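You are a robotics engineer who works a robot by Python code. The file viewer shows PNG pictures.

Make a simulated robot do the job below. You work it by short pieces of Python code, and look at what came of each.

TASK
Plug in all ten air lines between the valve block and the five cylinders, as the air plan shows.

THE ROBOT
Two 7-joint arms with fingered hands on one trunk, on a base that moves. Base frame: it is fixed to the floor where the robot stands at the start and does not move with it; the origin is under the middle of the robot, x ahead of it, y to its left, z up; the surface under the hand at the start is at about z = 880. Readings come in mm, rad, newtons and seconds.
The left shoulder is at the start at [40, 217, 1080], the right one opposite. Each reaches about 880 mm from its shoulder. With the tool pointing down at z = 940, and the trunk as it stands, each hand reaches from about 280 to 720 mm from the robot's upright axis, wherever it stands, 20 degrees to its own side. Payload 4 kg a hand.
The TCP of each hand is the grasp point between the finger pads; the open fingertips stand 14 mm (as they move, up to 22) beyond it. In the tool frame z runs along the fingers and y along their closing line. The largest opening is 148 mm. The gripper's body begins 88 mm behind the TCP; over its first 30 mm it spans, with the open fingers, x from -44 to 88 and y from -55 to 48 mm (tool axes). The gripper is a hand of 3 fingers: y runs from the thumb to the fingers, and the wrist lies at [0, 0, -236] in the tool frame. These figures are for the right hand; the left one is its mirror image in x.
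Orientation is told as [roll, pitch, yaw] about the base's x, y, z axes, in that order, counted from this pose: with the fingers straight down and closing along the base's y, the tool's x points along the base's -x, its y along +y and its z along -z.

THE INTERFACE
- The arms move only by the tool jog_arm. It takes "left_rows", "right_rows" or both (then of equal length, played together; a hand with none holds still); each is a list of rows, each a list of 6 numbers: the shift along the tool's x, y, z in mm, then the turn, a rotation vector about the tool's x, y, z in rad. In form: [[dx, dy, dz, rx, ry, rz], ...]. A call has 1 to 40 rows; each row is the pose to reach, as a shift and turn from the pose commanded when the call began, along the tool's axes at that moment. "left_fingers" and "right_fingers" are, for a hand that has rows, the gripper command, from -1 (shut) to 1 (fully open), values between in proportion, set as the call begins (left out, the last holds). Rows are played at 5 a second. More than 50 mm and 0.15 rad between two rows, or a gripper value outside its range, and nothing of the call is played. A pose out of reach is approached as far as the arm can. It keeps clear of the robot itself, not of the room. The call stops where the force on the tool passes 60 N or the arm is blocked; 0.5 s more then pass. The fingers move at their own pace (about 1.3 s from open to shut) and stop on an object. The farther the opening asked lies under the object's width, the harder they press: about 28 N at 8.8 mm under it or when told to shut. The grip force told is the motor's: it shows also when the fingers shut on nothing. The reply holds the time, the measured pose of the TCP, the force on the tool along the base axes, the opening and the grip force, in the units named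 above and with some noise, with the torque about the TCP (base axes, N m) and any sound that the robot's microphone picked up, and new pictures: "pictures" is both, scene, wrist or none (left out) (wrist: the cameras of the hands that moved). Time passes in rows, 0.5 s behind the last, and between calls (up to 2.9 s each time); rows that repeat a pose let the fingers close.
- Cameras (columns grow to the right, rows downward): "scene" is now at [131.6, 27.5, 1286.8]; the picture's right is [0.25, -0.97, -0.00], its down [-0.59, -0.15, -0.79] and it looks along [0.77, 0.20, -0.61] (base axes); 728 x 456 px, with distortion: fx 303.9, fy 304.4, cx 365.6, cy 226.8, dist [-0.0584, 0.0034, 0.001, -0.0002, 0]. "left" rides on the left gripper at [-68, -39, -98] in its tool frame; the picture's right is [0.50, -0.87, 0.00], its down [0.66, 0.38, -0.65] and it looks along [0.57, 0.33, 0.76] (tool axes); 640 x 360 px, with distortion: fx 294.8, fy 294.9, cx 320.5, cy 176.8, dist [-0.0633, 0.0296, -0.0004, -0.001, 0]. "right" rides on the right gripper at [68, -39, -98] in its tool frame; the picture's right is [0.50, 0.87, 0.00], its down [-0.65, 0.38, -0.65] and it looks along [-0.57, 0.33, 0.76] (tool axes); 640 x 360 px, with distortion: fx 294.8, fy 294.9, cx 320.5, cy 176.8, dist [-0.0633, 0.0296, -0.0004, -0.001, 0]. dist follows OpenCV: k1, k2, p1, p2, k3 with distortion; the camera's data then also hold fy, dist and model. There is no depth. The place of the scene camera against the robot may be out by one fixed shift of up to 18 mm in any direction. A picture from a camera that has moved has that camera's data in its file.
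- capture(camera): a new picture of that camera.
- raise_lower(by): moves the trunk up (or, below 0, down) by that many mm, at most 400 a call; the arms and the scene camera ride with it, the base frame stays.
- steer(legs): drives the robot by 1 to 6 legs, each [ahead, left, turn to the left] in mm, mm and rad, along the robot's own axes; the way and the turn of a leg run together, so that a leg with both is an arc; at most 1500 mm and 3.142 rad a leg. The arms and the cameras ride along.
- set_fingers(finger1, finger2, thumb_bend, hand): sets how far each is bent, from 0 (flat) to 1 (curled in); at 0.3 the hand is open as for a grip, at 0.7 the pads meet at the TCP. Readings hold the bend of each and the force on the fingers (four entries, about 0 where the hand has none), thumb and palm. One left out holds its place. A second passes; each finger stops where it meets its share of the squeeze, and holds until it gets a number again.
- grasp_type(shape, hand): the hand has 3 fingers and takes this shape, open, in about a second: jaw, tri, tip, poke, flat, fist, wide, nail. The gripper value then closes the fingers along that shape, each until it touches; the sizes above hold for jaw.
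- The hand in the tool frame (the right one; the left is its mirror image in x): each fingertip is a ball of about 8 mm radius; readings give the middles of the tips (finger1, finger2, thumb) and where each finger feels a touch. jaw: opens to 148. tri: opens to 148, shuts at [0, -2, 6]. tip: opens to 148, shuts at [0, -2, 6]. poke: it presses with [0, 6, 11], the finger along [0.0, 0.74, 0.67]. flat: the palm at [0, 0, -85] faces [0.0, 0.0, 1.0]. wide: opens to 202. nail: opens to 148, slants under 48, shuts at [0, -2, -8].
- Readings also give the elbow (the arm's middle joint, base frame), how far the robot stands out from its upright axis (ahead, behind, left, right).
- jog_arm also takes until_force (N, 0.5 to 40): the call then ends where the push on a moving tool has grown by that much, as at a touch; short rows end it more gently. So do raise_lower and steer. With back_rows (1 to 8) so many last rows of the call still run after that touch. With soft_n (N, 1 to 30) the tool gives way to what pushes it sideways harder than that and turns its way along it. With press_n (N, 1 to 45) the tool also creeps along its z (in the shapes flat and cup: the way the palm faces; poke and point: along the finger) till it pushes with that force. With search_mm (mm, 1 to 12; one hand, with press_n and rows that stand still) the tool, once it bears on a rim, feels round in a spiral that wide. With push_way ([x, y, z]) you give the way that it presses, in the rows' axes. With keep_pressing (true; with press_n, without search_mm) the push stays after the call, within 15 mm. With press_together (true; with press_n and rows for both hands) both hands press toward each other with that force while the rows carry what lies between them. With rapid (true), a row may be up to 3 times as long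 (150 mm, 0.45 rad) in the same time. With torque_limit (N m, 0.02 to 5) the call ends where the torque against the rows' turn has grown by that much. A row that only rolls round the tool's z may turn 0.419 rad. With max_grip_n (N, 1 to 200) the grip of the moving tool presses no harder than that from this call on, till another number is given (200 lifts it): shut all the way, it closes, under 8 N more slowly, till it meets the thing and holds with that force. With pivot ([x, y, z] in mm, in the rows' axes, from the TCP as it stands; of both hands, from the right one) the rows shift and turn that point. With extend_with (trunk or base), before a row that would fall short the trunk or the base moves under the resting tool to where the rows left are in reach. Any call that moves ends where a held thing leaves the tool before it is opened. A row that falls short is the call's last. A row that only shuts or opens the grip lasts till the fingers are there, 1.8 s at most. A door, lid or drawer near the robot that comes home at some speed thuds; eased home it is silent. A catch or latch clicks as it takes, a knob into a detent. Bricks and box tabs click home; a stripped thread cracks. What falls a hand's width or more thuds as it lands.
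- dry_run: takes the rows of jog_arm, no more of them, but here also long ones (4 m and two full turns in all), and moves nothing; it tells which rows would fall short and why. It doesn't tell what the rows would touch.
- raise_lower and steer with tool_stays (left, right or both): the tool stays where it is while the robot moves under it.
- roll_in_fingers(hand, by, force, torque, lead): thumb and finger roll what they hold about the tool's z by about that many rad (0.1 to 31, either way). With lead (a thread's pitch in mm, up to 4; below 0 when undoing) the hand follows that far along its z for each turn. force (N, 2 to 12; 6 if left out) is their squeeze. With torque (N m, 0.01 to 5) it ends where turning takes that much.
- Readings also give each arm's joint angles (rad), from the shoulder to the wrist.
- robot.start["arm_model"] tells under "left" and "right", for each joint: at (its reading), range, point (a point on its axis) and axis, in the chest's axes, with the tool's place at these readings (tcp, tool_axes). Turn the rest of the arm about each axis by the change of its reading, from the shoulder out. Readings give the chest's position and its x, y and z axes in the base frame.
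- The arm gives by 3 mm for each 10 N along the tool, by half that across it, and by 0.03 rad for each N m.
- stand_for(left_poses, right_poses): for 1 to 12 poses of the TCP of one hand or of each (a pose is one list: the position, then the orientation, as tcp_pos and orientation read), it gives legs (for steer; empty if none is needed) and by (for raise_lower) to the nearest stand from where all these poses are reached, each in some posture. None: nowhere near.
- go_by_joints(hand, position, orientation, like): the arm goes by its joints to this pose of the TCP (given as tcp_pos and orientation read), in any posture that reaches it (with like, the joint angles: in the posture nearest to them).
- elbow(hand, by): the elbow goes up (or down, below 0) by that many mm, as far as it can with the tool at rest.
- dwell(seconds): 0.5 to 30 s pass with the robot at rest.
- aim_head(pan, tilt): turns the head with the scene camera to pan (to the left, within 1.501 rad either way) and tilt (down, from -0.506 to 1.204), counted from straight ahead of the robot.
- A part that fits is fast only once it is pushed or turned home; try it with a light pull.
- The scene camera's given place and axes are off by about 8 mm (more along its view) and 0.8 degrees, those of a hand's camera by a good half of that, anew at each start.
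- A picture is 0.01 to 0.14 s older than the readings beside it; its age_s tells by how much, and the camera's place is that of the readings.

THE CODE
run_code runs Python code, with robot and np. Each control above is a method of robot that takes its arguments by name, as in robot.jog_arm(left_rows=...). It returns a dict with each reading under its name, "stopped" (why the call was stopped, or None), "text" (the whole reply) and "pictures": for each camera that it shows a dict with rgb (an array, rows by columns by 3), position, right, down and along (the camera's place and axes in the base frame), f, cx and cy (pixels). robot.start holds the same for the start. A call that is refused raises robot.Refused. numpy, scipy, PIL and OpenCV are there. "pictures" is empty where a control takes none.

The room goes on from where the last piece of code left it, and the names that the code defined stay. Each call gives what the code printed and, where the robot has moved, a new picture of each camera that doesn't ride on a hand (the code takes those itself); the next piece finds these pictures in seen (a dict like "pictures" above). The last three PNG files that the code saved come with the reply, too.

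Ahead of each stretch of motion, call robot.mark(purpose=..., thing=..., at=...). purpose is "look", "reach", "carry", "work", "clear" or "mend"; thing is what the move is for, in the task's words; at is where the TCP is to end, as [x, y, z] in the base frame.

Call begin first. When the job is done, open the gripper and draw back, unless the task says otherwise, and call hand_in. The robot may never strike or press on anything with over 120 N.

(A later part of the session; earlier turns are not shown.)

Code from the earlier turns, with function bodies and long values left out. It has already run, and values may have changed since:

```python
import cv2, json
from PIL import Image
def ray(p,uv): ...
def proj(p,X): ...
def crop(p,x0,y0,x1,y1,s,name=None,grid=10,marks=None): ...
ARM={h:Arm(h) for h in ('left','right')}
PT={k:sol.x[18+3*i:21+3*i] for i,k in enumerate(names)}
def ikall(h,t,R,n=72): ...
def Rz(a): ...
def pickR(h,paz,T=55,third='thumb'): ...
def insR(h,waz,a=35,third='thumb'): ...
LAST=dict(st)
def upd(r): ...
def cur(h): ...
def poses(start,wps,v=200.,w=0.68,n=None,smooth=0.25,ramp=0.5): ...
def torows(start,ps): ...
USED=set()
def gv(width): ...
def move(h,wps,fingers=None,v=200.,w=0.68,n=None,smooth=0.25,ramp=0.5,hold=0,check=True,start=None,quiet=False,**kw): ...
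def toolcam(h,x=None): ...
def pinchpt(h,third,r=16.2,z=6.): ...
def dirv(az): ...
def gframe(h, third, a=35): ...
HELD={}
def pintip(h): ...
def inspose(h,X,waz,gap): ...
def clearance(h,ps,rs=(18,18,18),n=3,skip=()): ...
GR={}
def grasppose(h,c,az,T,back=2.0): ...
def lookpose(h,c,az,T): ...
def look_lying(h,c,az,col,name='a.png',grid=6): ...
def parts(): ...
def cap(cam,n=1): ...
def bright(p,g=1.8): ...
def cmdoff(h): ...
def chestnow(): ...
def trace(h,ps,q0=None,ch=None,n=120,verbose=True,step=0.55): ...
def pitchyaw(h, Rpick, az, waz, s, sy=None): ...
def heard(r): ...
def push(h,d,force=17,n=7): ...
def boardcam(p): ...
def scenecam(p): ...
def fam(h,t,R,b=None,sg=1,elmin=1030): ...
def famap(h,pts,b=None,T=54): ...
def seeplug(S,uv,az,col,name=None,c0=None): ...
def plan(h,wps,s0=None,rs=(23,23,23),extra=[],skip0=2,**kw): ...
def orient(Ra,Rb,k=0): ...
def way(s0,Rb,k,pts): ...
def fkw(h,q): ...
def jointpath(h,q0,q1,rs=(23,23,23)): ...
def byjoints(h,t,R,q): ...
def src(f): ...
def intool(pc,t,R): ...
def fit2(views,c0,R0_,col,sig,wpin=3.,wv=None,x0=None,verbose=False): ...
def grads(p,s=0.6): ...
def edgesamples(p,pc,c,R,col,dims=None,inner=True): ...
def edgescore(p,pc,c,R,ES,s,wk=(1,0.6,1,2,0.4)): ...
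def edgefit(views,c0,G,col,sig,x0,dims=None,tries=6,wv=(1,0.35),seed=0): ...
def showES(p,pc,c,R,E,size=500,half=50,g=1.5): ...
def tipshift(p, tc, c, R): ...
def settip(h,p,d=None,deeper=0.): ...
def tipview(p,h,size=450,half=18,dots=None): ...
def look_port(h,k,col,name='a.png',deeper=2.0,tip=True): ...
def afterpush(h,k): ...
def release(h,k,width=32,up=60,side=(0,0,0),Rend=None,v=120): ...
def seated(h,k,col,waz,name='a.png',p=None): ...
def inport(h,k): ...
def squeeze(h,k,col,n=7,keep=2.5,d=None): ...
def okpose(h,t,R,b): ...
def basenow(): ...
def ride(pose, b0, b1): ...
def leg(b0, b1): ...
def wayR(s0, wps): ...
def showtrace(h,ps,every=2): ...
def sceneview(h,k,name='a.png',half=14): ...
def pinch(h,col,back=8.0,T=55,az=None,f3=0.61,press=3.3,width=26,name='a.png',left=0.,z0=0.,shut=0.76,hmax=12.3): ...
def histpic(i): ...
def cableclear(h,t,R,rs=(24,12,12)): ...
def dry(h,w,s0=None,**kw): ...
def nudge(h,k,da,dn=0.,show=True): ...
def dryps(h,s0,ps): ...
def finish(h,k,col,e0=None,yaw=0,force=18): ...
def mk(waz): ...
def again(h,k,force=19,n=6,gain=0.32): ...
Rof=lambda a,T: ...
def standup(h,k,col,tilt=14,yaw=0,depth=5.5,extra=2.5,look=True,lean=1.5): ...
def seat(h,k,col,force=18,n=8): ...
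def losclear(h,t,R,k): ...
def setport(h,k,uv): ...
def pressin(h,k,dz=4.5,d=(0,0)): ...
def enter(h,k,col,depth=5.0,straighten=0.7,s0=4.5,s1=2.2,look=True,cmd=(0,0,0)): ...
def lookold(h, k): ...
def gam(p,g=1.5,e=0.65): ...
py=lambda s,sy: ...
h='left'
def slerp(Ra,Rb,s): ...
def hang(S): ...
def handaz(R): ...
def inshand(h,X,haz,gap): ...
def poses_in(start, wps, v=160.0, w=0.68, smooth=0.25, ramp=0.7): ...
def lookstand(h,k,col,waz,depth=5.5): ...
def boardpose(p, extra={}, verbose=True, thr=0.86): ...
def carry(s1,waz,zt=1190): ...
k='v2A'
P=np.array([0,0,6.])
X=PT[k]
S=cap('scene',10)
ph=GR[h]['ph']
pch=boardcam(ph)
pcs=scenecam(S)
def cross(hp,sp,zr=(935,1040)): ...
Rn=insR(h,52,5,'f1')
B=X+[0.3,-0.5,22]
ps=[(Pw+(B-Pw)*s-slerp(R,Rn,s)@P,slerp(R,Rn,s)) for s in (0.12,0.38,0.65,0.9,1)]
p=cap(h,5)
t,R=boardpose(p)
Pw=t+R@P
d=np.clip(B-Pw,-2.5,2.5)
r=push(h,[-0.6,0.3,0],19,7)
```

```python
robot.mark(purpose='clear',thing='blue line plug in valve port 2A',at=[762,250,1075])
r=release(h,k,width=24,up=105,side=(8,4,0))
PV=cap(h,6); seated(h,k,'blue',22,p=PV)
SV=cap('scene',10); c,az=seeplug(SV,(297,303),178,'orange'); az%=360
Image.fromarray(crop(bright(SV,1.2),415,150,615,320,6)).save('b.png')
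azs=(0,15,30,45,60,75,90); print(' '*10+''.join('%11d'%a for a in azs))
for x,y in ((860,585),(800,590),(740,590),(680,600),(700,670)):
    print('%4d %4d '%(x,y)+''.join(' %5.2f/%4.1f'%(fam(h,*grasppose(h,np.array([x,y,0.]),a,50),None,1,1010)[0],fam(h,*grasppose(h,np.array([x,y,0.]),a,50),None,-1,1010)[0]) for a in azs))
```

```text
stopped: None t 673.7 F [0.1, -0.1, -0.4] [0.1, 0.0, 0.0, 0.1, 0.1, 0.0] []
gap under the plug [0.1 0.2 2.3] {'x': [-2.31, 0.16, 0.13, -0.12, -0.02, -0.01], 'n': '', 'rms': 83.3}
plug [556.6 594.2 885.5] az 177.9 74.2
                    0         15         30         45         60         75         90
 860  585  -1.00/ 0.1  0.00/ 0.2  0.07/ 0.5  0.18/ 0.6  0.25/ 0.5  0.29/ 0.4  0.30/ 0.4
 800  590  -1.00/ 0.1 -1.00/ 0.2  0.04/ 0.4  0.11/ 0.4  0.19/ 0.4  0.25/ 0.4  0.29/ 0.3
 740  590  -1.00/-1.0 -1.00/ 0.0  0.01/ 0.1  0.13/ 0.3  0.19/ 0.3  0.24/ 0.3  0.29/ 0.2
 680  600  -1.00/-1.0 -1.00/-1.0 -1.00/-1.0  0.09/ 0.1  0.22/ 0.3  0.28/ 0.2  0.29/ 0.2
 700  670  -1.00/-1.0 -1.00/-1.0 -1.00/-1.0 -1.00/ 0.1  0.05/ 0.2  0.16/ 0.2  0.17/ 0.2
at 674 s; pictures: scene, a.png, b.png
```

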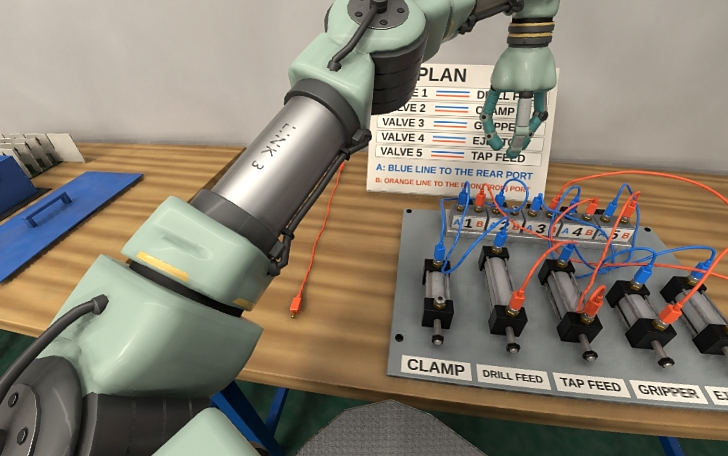

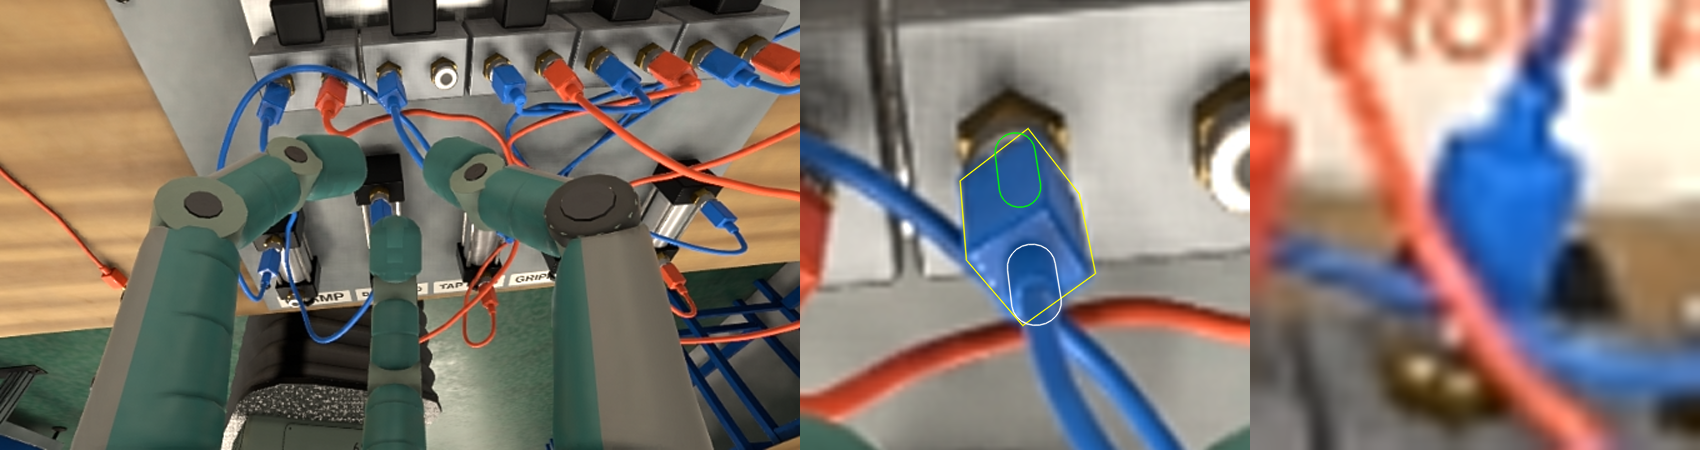

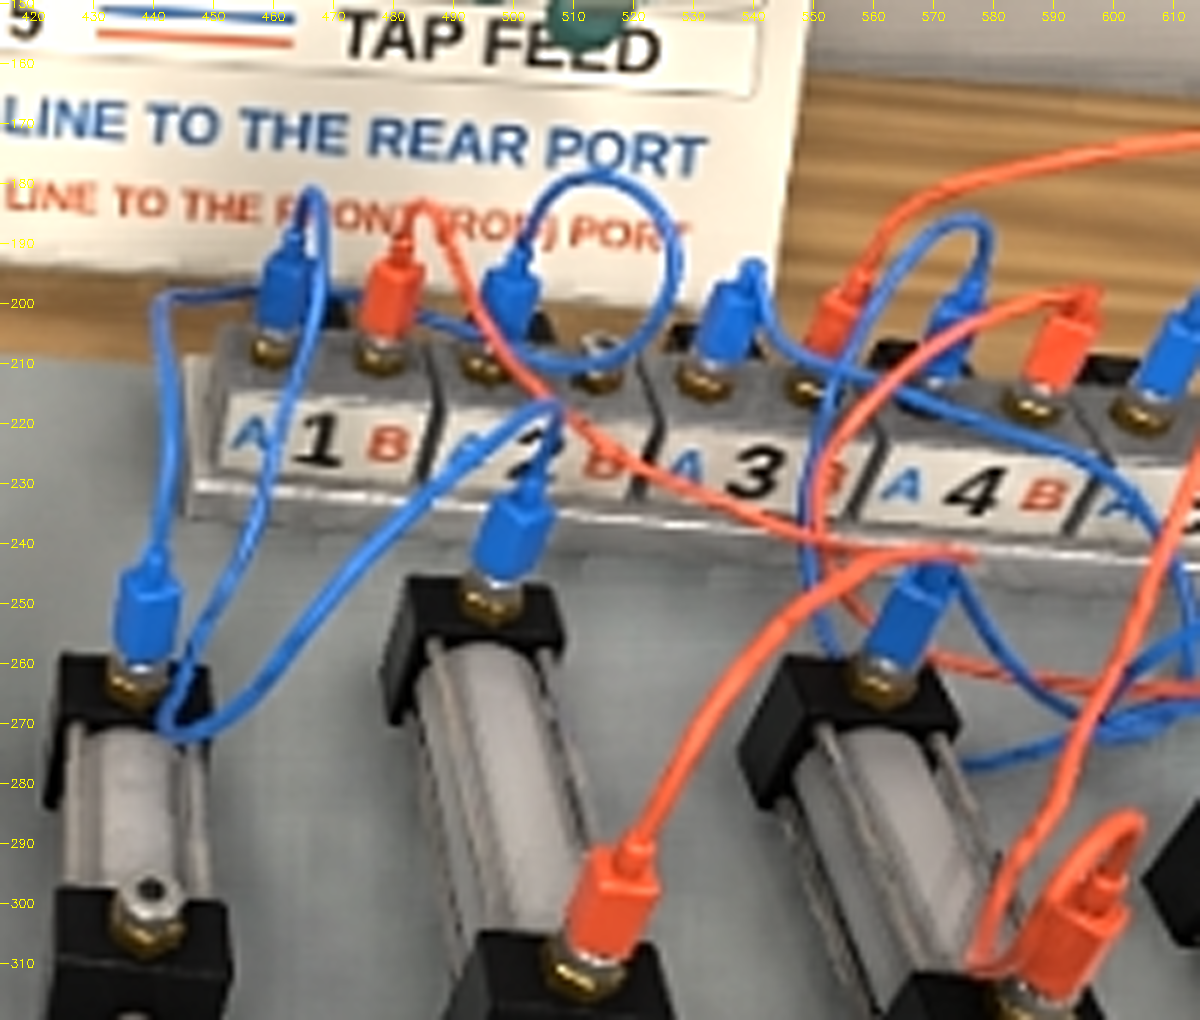

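```python
s0=cur(h); T=53; tl,Rl=lookpose(h,c,az,T); tg,Rg=grasppose(h,c,az,T,8); s1=(tg,Rg)
wA=wayR(s0,[((690,400,1095),insR(h,110,0,'f1')),((600,535,1000),insR(h,170,-28,'f1')),(tl+[4,-14,22],pickR(h,az,T-5,'f1')),(tl,Rl)]); psA=poses(s0,wA,w=0.74)
o_=trace(h,psA+[s1]); print(len(psA),dryps(h,s0,psA+[s1]),clearance(h,psA,(22,22,22)))
G=gframe(h,'f1',90-T); HELD[h]=(pinchpt(h,'f1',11.5)+G@[6,0,-1],G); k='c1f'
def carry(s1,waz,zt=1255):
    ti,Ri=inspose(h,PT[k],waz,11); O=lambda s,sy:pitchyaw(h,s1[1],az%360,waz,s,sy)
    return wayR(s1,[(s1[0]+[0,-1,30],O(0.03,0)),((555,570,1100),O(0.3,0.5)),((550,545,zt),O(0.5,1)),((540,430,1130),O(0.9,1)),(ti+[0,6,45],Ri),(ti,Ri)])
for waz in (185,195,205):
    ps=poses(s1,carry(s1,waz),w=0.72); print(waz,len(ps),clearance(h,ps[3:],(24,12,12))); trace(h,ps,q0=o_[0][-1]); print('   ',dryps(h,s0,psA[::2]+[psA[-1],s1]+ps+[(ps[-1][0]-[0,0,16],ps[-1][1]),(ps[-1][0]-[0,0,24],insR(h,waz,14,'f1'))]))
```

```text
cost 0.74 end [ 1.9  1.2 -2.2  1.8 -1.4  2.2  1.3] elbow [ 613.  815. 1125.] min margin 0.35 (j3) elbow z options 1008..1157
20 every row is in reach [(18.2, 'table', 'th', 19), (76.2, 'plug v1B', 'f1', 0), (78.3, 'plug v2A', 'f2', 0)]
185 20 [(19.7, 'port c1f', 'f1', 16), (30.3, 'cyl1', 'f1', 16), (41.3, 'rod1', 'f1', 16)]
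cost 0.84 end [ 2.   0.3 -1.6  2.4 -2.5  2.6  2.8] elbow [ 621.  508. 1223.] min margin 0.07 (j4) elbow z options 1209..1261
    every row is in reach
195 20 [(19.0, 'port c1f', 'f1', 16), (30.0, 'cyl1', 'f1', 16), (41.3, 'rod1', 'f1', 16)]
cost 0.76 end [ 2.   0.3 -1.6  2.3 -2.5  2.6  2.9] elbow [ 615.  497. 1226.] min margin 0.14 (j7) elbow z options 1212..1251
    every row is in reach
205 20 [(18.5, 'port c1f', 'f1', 16), (29.5, 'cyl1', 'f1', 16), (41.4, 'rod1', 'f1', 16)]
cost 0.74 end [ 1.9  0.3 -1.6  2.3 -2.5  2.7  2.9] elbow [ 615.  487. 1217.] min margin 0.13 (j7) elbow z options 1217..1230
    every row is in reach
at 674 s; pictures: scene
```

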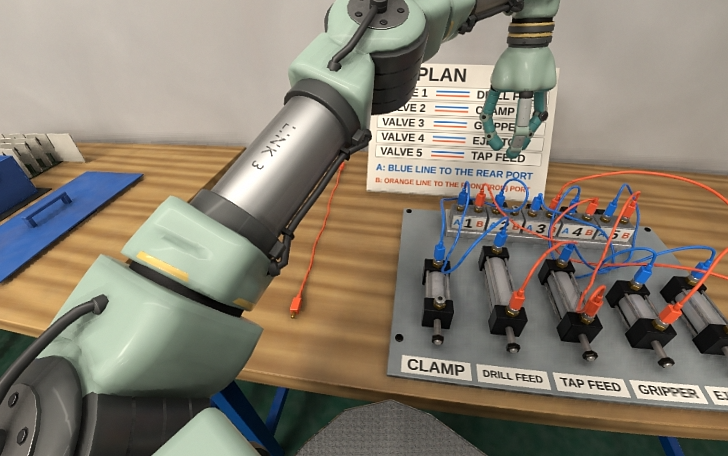

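```python
robot.mark(purpose='reach',thing='near plug of the last orange line',at=tg.round().tolist())
r=move(h,wA,fingers=gv(28),w=0.74,start=s0)
c,az=look_lying(h,c,az,'orange')
```

```text
stopped: None | t 678.9 | chest [150.3, 468.2, 1084.4]
tcp_pos [575.8, 593.4, 916.9]; orientation [0.585, -0.762, 2.337]; ft_force [-0.4, -0.8, 0.6]; wrist_torque [-0.01, -0.03, -0.01]; grip_width 26.6; gripper_force 0.2; bend [0.62, 0.62, 0.63]; finger forces [0.1, 0.0, 0.0, 0.0, 0.0, 0.0]; fingertips [[-18.9, 10.7, 6.1], [18.7, 11.2, 5.8], [-0.6, -22.6, 6.1]]; joint angles [1.756, 1.236, -1.895, 1.763, -1.6, 2.356, 1.297]; elbow [613.9, 823.1, 1102.5]
  * left joints allow a turn about the tool's z of: [4.189, -1.571]
plug [557.8 595.2 885.5] az 177.9 {'x': [-1.1, -1.05, 0.13, -0.0, 0.01, 0.0], 'n': '', 'rms': 191.6}
at 679 s; pictures: scene, a.png
```

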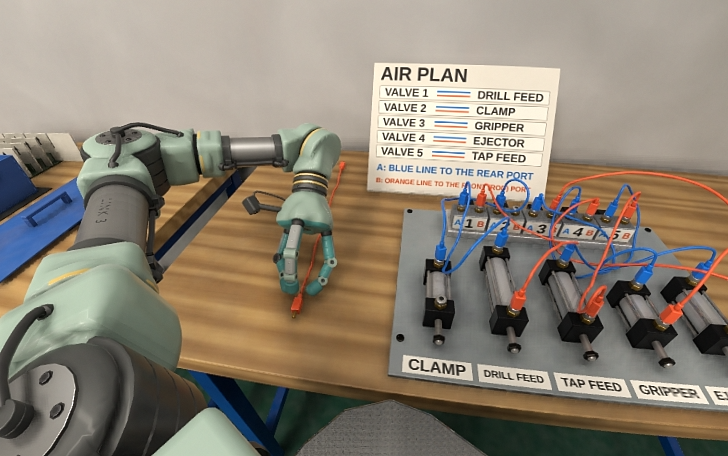

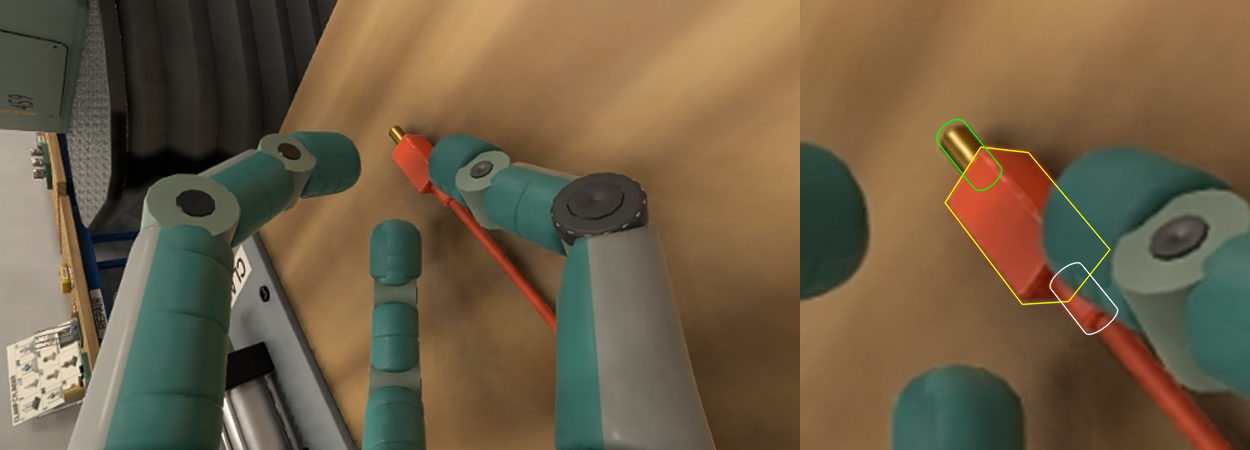

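```python
az%=360; GR[h]['az']=az
p=pinch(h,'orange',back=7.8,T=T,width=24,press=3.2)
if p is not None:
    s0=cur(h); H1=HELD[h]; p1=p
    for haz in (188,195,202):
        waz=inshand(h,PT[k],haz,11)[2]; ps=poses(s0,carry(s0,waz),w=0.72); print(haz,round(waz),len(ps),clearance(h,ps[3:],(24,12,12))); trace(h,ps); print('   ',dryps(h,s0,ps+[(ps[-1][0]-[0,0,16],ps[-1][1]),(ps[-1][0]-[0,0,24],insR(h,haz,14,'f1'))]))
```

```text
down None F [0.2, 2.1, 6.6] [0.0, 0.5, 0.1, 0.1, 6.1, 0.0] tip heights [9.3 9.5] [None, [24.1, 8.7, 11.1], [4.7, -20.5, 13.7]]
shut F [0.9, -0.4, 1.0] [0.0, 8.4, 0.0, 0.1, 8.4, 0.0] [[-21.0, 12.3, 6.1], [12.7, 10.7, 5.8], [0.3, -9.6, 5.9]]
pinch in plug frame [-6.7  0.6  1.1] turn [0.07 0.01 0.01] third [11.1 -1.5 25.1] pair gap 23.8 pin [-8.4  8.8 31. ]  229.8
188 184 20 [(20.8, 'port c1f', 'f1', 16), (31.5, 'cyl1', 'f1', 16), (42.4, 'rod1', 'f1', 16)]
cost 0.87 end [ 2.   0.3 -1.6  2.4 -2.5  2.6  2.8] elbow [ 621.  511. 1222.] min margin 0.10 (j4) elbow z options 1209..1261
    every row is in reach
195 191 20 [(20.6, 'port c1f', 'f1', 16), (31.4, 'cyl1', 'f1', 16), (42.4, 'rod1', 'f1', 16)]
cost 0.81 end [ 2.   0.3 -1.6  2.3 -2.4  2.6  2.9] elbow [ 615.  504. 1229.] min margin 0.14 (j7) elbow z options 1202..1254
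    every row is in reach
202 198 20 [(20.1, 'port c1f', 'f1', 16), (31.1, 'cyl1', 'f1', 16), (42.4, 'rod1', 'f1', 16)]
cost 0.77 end [ 2.   0.3 -1.6  2.3 -2.5  2.6  2.9] elbow [ 614.  496. 1223.] min margin 0.12 (j7) elbow z options 1209..1235
    every row is in reach
at 682 s; pictures: scene, a.png
```

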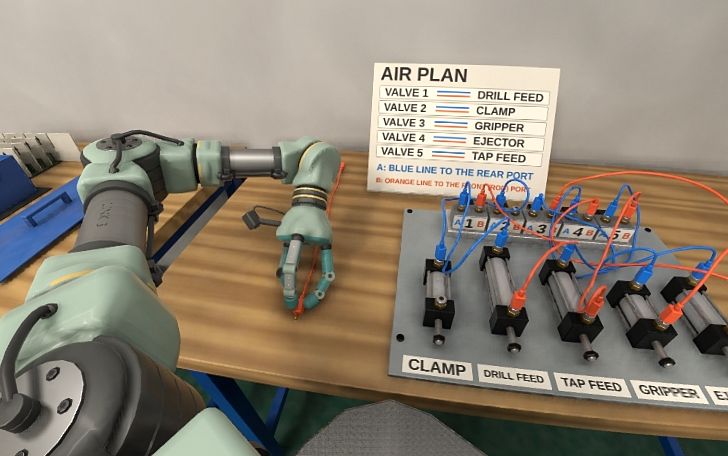

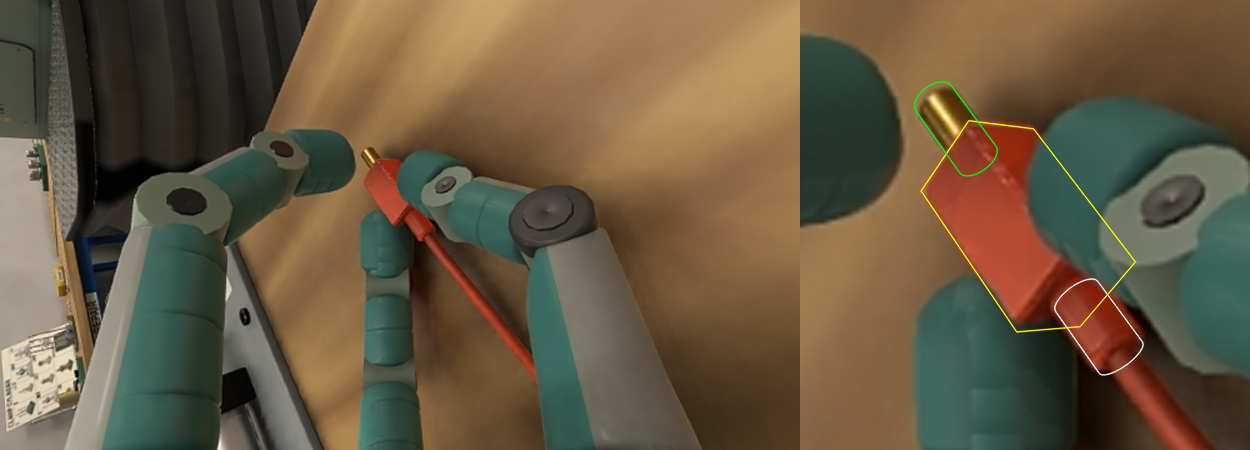

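```python
waz=190; w=carry(s0,waz)
robot.mark(purpose='carry',thing='orange line plug to the front port of CLAMP',at=w[-1][0].round().tolist())
r=move(h,w,w=0.72,start=s0)
look_port(h,k,'orange',deeper=0.8)
```

```text
stopped: None | t 686.7 | chest [151.0, 465.2, 1085.1]
tcp_pos [529.5, 377.7, 987.5]; orientation [-0.36, 0.536, 2.757]; ft_force [-0.1, 0.7, -1.2]; wrist_torque [-0.01, -0.04, -0.04]; grip_width 15.7; gripper_force 8.6; bend [0.61, 0.66, 0.69]; finger forces [0.0, 8.2, 0.1, 0.1, 8.3, 0.0]; fingertips [[-21.0, 12.3, 6.1], [10.0, 10.5, 6.0], [0.3, -9.6, 5.9]]; joint angles [2.084, 0.284, -1.698, 2.372, -2.26, 2.353, 3.005]; elbow [603.2, 509.5, 1261.0]
  * left_touch: [-, [8.6, 6.1, 4.9], [3.0, -5.2, 5.3]]
  * left joints allow a turn about the tool's z of: [6.283, -0.349]
pinch in plug frame [-5.9  0.5  1.1] turn [ 0.04 -0.02  0.05] third [11.8 -2.4 23.6] pair gap 22.3 pin [-9.4 10.1 29.9]  230.3
ports {'c1f': [-0.0, -0.0]} shift [-0.5 -0.  -0.4] [-0.      0.0002 -0.    ]
tip (-0.6, 0.2, [-0.7, 0.8]) pin - port [-0. -1. 12.] axis [-0.024 -0.053 -0.998] tilt 36.0 port seen True
at 687 s; pictures: scene, a.png
```

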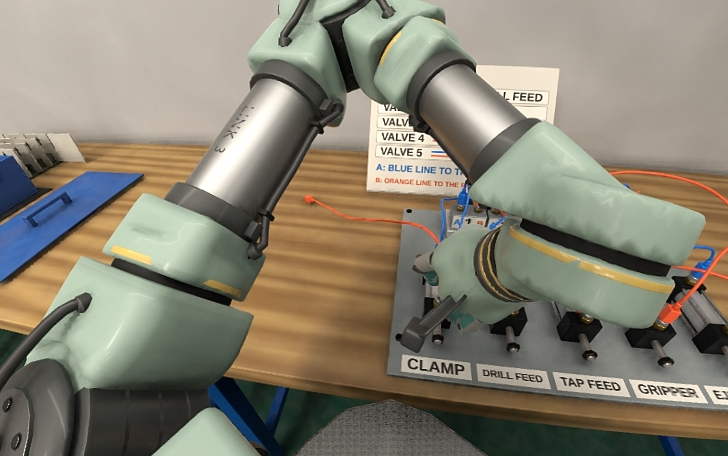

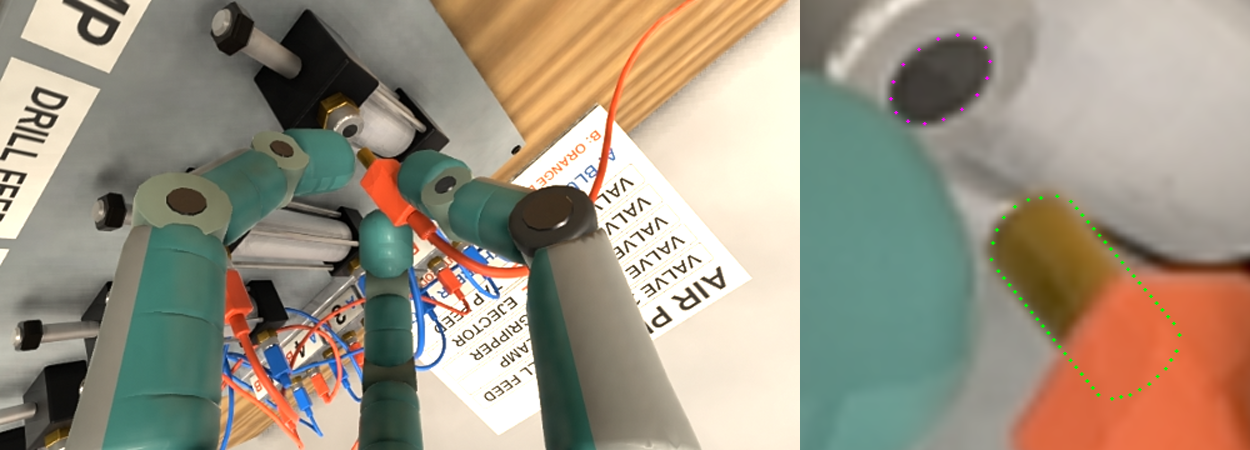

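```python
import inspect
robot.mark(purpose='work',thing='orange air line plug into CLAMP front port',at=(PT[k]+[0,0,18]).round().tolist())
enter(h,k,'orange',straighten=0.35)
print(LAST['left_joints'] if 'left_joints' in LAST else [kk for kk in LAST if kk.startswith('left')])
```

```text
rows 12 stopped: stopped in row 12 (left hand): F [0.6, 1.7, -0.5] [0.1, 8.2, 0.0, 0.0, 9.0, 0.0] []
pinch in plug frame [-6.   0.5  1.5] turn [ 0.06 -0.01  0.03] third [11.5 -1.5 24.2] pair gap 22.3 pin [-9.3  9.3 30.4]  224.0
ports {} shift [-0.4 -0.  -0.3] [0. 0. 0.]
pin - port [ 2.7 -1.  -3. ] axis [-0.009 -0.012 -1.   ] tilt 37.0 port seen False
['left_tcp_pos', 'left_orientation', 'left_ft_force', 'left_wrist_torque', 'left_grip_width', 'left_gripper_force', 'left_shape', 'left_bend', 'left_finger forces', 'left_fingertips', 'left_joint angles', 'left_elbow', 'left_mean force', "left joints allow a turn about the tool's z of", 'left_touch']
at 690 s; pictures: scene, a.png
```

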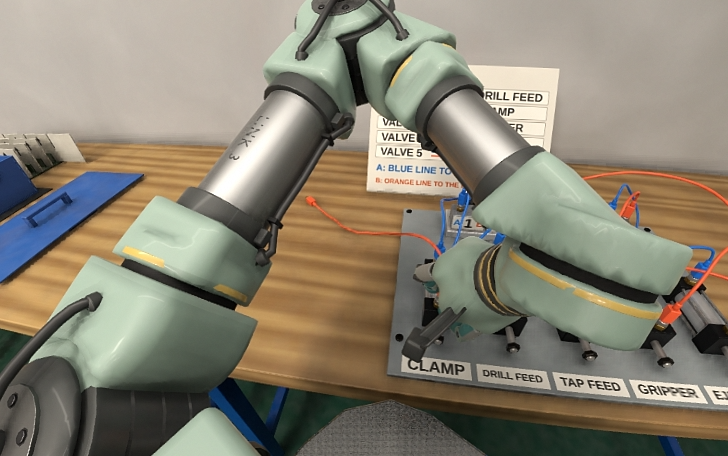

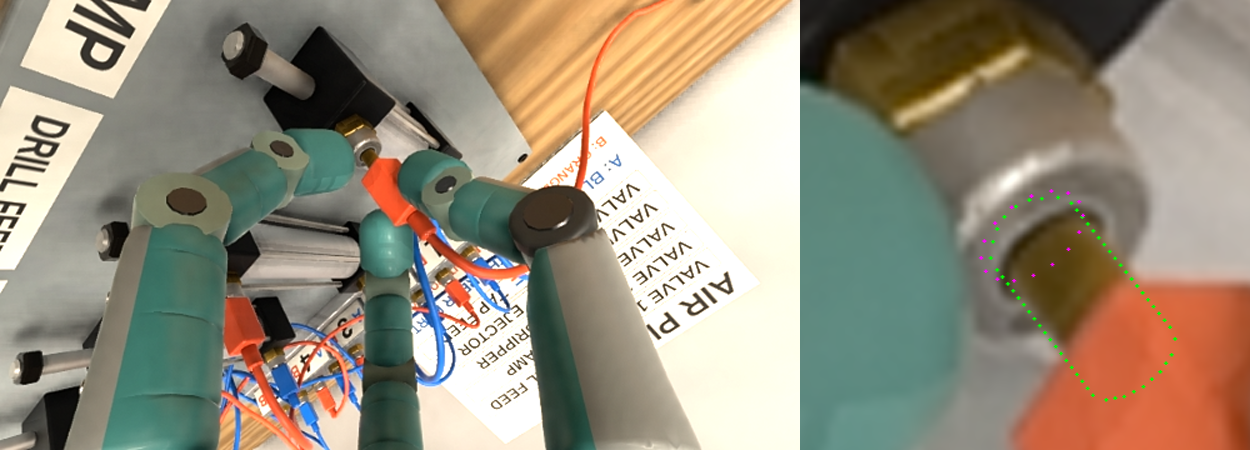

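```python
uv=proj(toolcam(h),pintip(h))+np.array([31,22])/8.65
setport(h,k,uv); inport(h,k)
print(LAST['left_joint angles'],LAST["left joints allow a turn about the tool's z of"])
t,R=GR[h]['pose']; print('tips',(t+np.array(LAST[h+'_fingertips'])@R.T-PT[k]).round(1).tolist(),cmdoff(h).round(1))
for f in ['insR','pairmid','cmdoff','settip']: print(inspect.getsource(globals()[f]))
```

```text
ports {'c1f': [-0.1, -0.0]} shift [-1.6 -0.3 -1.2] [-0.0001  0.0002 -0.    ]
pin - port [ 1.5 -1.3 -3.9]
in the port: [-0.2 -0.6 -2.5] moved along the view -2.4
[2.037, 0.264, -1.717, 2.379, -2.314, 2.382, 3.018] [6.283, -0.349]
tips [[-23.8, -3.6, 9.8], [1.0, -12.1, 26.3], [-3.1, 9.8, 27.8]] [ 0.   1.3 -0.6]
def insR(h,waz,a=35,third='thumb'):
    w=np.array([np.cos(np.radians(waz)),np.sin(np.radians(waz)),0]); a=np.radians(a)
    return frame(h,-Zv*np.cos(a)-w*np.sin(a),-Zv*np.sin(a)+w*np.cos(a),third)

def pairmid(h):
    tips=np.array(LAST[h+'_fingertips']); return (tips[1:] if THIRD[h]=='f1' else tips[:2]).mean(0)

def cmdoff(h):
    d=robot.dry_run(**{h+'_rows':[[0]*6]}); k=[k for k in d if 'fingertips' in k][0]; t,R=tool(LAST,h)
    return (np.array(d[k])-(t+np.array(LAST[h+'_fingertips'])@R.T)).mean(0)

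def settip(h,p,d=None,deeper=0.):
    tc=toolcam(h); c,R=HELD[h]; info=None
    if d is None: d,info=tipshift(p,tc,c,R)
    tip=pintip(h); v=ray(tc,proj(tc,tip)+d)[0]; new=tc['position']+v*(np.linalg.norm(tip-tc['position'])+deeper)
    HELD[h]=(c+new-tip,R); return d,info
at 690 s; pictures: scene
```

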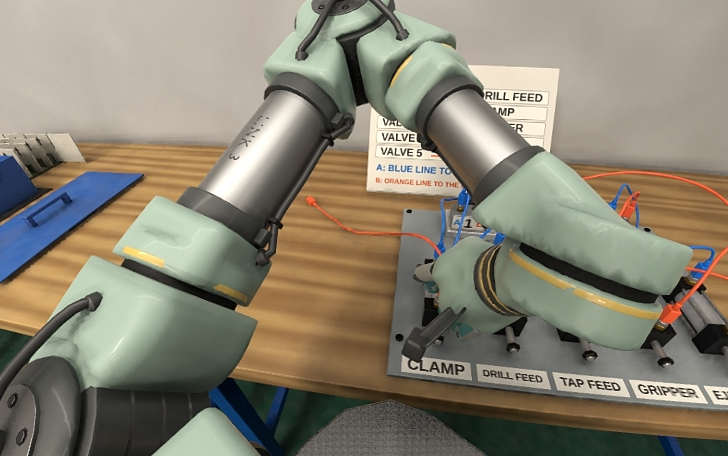

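```python
GR[h]['e'][2]=-2.5
standup(h,k,'orange',depth=5.0,extra=2.2,lean=0.5,yaw=-4); inport(h,k)
print(LAST['left_joint angles'])
t,R=GR[h]['pose']; print('tips',(t+np.array(LAST[h+'_fingertips'])@R.T-PT[k]).round(1).tolist(),cmdoff(h).round(1))
```

```text
shift of the pinch [-0.7  0.9 -4.7] waz -169
stopped: None F [0.9, 0.3, 5.5] [0.1, 9.2, 0.0, 0.0, 9.8, 0.0] []
pinch in plug frame [-5.1  0.5  2.1] turn [ 0.08 -0.12  0.04] third [ 6.  -0.4 29.3] pair gap 22.3 pin [-1.3  4.8 33.1]  168.8
ports {} shift [-1.  -0.2 -0.7] [0. 0. 0.]
pin - port [-0.4  0.8 -6.2] axis [-0.118 -0.045 -0.992] tilt 14.0 port seen False
in the port: [ 0.2  0.3 -7.2] moved along the view 1.3
[1.906, 0.552, -1.499, 2.318, -2.117, 2.183, 2.759]
tips [[-28.3, 1.7, 16.5], [1.2, -8.8, 24.6], [-1.1, 13.4, 23.8]] [ 0.  -0.4 -2.2]
at 692 s; pictures: scene, a.png
```

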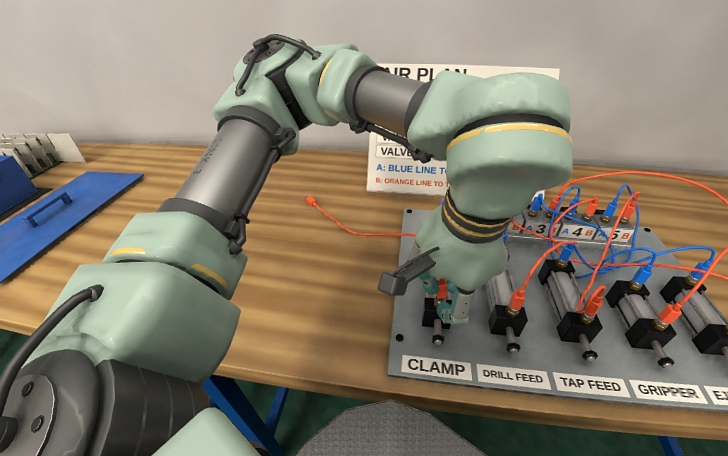

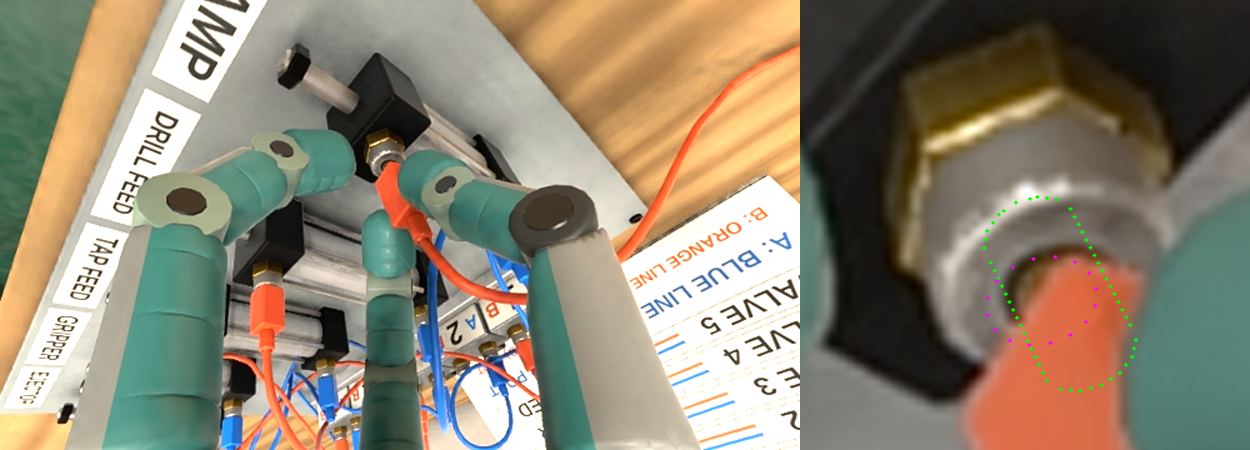

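```python
seat(h,k,'orange',force=19,n=7); print(k in USED)
```

```text
pinch - port [ 3.9  2.4 23.7] shift [-1.7 -1.1] 1.8
stopped: None F [-0.9, -0.5, -2.4] [18.7, 21.7, 0.0, 0.1, 22.1, 0.1] [[-0.5, 0.1, 1.8], [12.3, 9.3, 5.5], [-0.5, -9.8, 3.7]] []
tips - port [[-7.8, 2.4, 25.2], [1.1, -11.0, 23.1], [-3.6, 11.5, 24.6]] cmd [ 0.6 -0.6 -0.4]
stopped: None t 695.9 dz -7.2 F [-3.1, 1.1, 17.1] [23.0, 27.1, 0.0, 0.0, 29.2, 0.0] ['heard: snap']
tips - port [[-12.2, 1.5, 17.1], [-3.3, -11.9, 15.3], [-8.0, 10.6, 16.5]] cmd [-0.5  0.  -8.7]
True
at 696 s; pictures: scene, a.png
```

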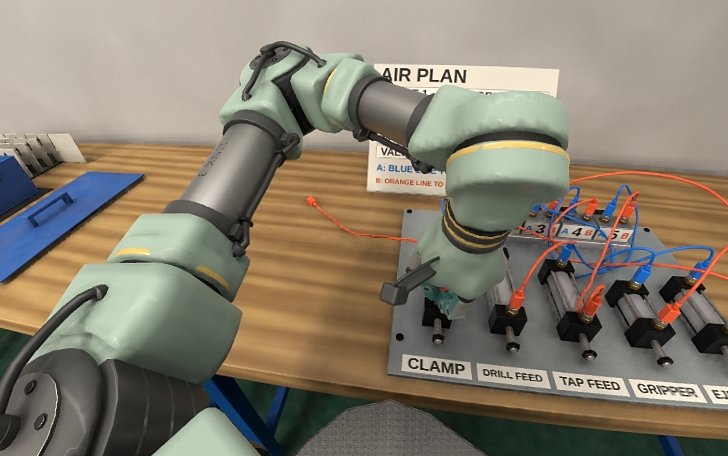

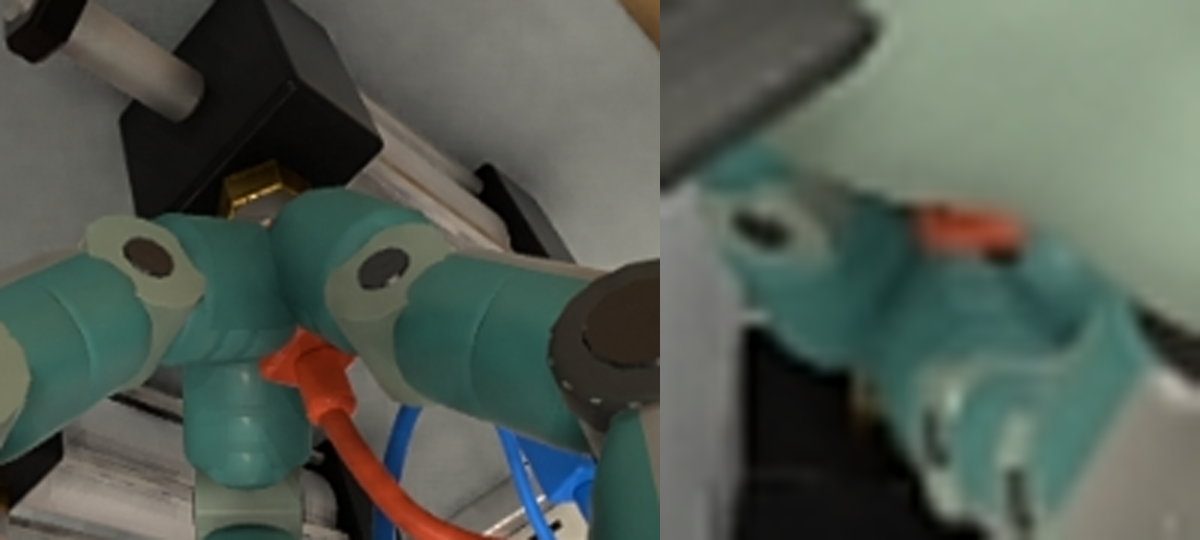

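```python
S=cap('scene',8)
c,az=seeplug(S,(310,201),50,'orange',name='a.png')
Image.fromarray(crop(bright(S,1.2),280,170,460,270,6)).save('b.png')
p=cap(h,3); Image.fromarray(cv2.resize(bright(p,1.2)['rgb'],(1280,720),interpolation=cv2.INTER_CUBIC)).save('c.png')
```

```text
plug [852.1 632.3 885.5] az 40.7 38.2
at 696 s; pictures: a.png, b.png, c.png
```

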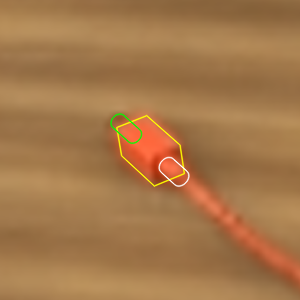

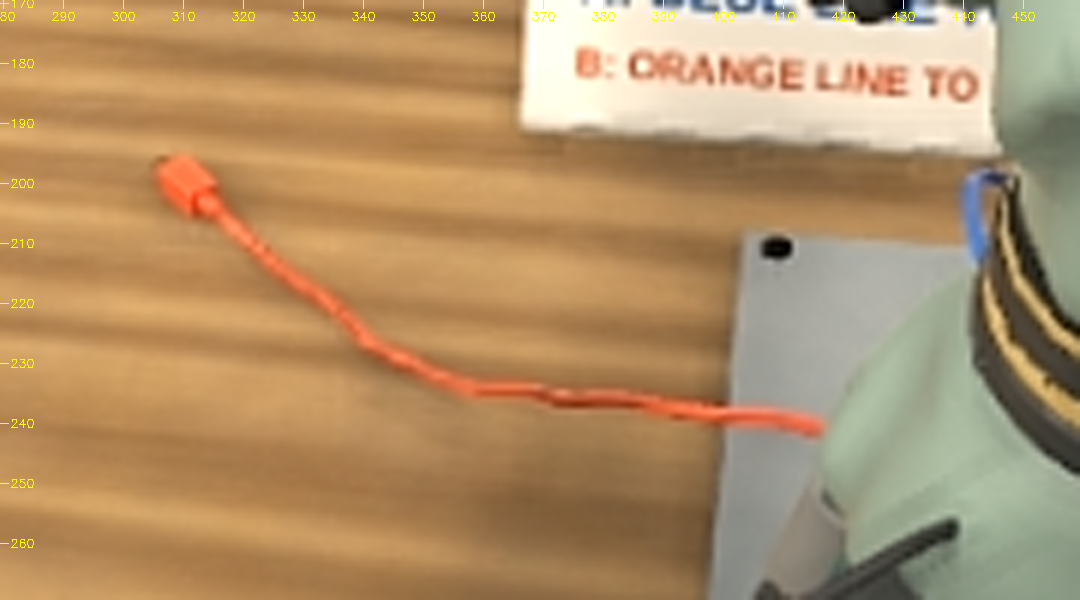

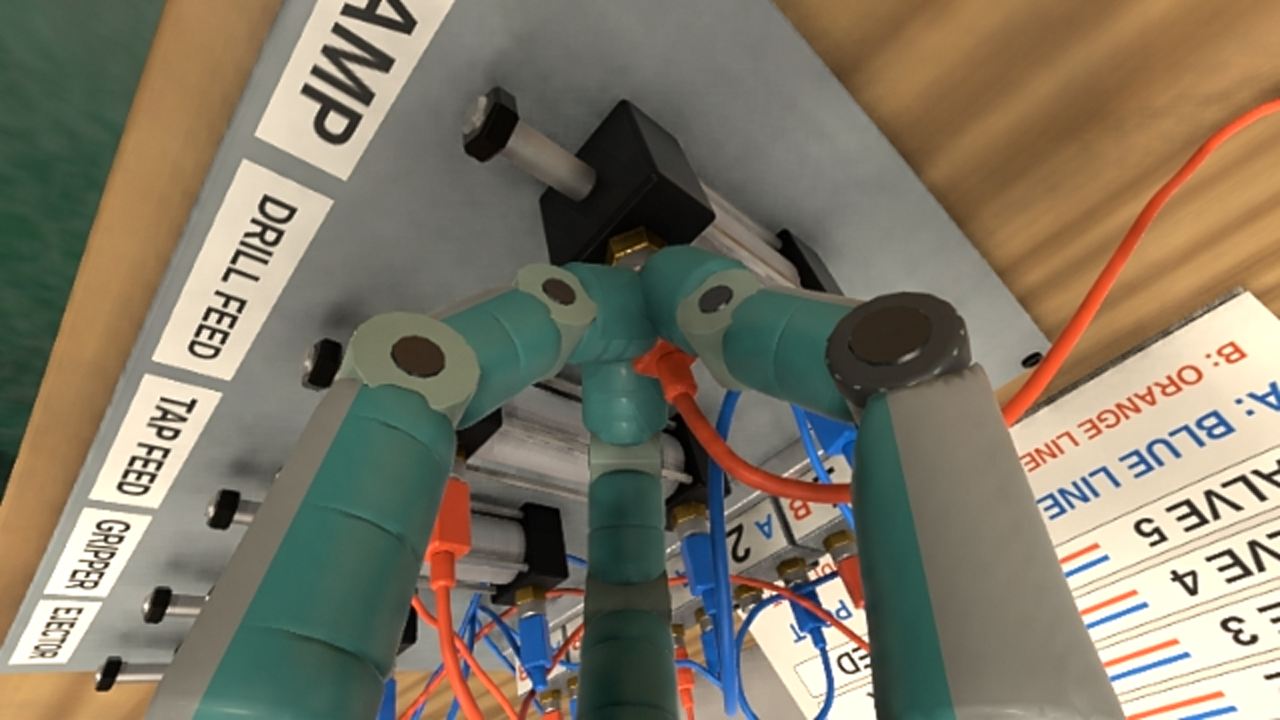

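```python
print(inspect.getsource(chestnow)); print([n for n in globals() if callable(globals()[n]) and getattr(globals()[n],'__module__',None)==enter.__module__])
s0=cur(h)
for az_ in (41,46,52):
  for T in (46,50,54):
    t,Rl=lookpose(h,c,az_,T); tg,Rg=grasppose(h,c,az_,T,7.5)
    c_,Rb=chestnow(); q,el,D=ikall(h,Rb.T@(tg-c_),Rb.T@Rg,120); lim=ARM[h].lim
    m=np.minimum(q-lim[:,0],lim[:,1]-q).min(1) if len(q) else [np.nan]
    print(az_,T,len(q),round(D),np.round(np.max(m),2))
```

```text
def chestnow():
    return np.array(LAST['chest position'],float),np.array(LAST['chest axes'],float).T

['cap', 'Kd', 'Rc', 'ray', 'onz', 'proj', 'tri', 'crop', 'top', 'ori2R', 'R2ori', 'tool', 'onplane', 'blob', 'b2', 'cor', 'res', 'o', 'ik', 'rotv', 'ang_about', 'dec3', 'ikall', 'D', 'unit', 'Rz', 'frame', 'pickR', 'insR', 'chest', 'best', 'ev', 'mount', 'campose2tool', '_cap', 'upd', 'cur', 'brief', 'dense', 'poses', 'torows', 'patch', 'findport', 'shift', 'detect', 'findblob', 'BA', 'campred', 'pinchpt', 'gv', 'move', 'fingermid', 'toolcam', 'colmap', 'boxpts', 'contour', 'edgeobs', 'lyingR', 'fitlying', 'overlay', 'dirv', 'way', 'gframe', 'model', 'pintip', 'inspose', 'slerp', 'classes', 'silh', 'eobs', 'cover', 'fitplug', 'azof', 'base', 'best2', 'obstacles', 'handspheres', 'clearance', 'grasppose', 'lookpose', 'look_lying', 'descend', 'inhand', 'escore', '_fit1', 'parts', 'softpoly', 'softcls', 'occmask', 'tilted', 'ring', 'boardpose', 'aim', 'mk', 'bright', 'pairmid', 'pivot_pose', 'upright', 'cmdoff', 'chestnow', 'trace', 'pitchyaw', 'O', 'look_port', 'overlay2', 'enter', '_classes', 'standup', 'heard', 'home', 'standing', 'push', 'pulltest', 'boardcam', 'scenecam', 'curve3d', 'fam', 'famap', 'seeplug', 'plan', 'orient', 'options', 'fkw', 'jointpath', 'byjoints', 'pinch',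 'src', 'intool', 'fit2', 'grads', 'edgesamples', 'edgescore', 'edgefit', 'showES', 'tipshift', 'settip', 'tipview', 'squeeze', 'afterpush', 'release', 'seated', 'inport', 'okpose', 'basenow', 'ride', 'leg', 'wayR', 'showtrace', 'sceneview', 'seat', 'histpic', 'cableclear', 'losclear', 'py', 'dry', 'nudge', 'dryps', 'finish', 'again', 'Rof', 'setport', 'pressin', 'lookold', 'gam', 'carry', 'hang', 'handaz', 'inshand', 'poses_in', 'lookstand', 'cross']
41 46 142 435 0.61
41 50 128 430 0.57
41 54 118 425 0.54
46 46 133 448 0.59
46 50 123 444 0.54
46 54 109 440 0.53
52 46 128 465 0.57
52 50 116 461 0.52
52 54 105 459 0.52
at 696 s; pictures: none, as the robot has not moved
```

```python
t,R=cur(h)
robot.mark(purpose='clear',thing='orange air line plug in CLAMP front port',at=(t+[-10,0,100]).round().tolist())
r=release(h,k,width=30,up=100,side=(-10,-4,0),Rend=Rz(np.radians(-8))@R)
seated(h,k,'orange',187)
S=cap('scene',8); c,az=seeplug(S,(310,201),46,'orange',name='b.png')
```

```text
stopped: None t 698.4 F [0.8, 0.3, -0.2] [0.0, 0.1, 0.0, 0.0, 0.0, 0.0] []
gap under the plug [0.1 0.4 2.6] {'x': [-2.64, -0.34, -0.15, 0.03, -0.03, -0.02], 'n': '', 'rms': 158.1}
plug [851.8 631.8 885.5] az 41.6 39.5
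at 698 s; pictures: scene, a.png, b.png
```

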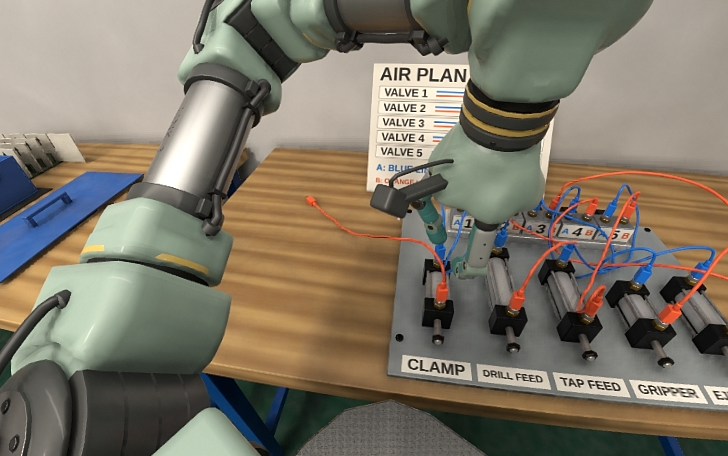

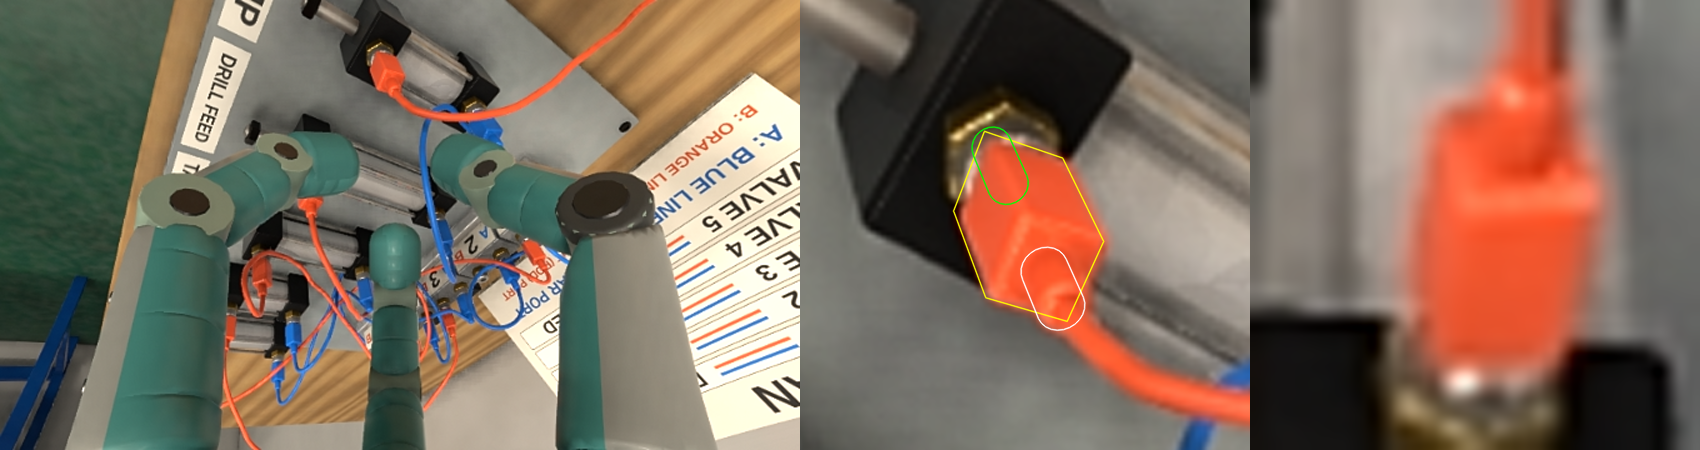

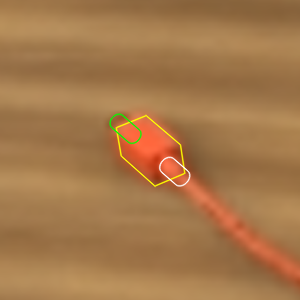

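```python
az=43; T=50
s0=cur(h); tl,Rl=lookpose(h,c,az,T); print(s0[0].round(),tl.round(),handaz(s0[1]),handaz(Rl),orient(s0[1],Rl,0).tw)
pts=[((560,440,1090),0.3),((690,540,1040),0.72),(tl+[0,0,45]-25*dirv(az),0.97),(tl,1)]
wps=way(s0,Rl,0,pts); ps=plan(h,wps,rs=(15,15,15),v=220,w=0.72)
```

```text
[ 521.  375. 1064.] [837. 618. 916.] 178.34697617808072 -137.0 2.4479859003261497
rows 21 [(21.3, 'table', 'th', 18), (81.4, 'plug c1f', 'f1', 0), (87.1, 'plan', 'th', 18)]
cost 0.73 end [ 2.1  0.9 -2.5  1.9 -2.7  2.  -0.4] elbow [ 634.  732. 1198.] min margin 0.09 (j3) elbow z options 1175..1208
every row is in reach
at 698 s; pictures: scene
```

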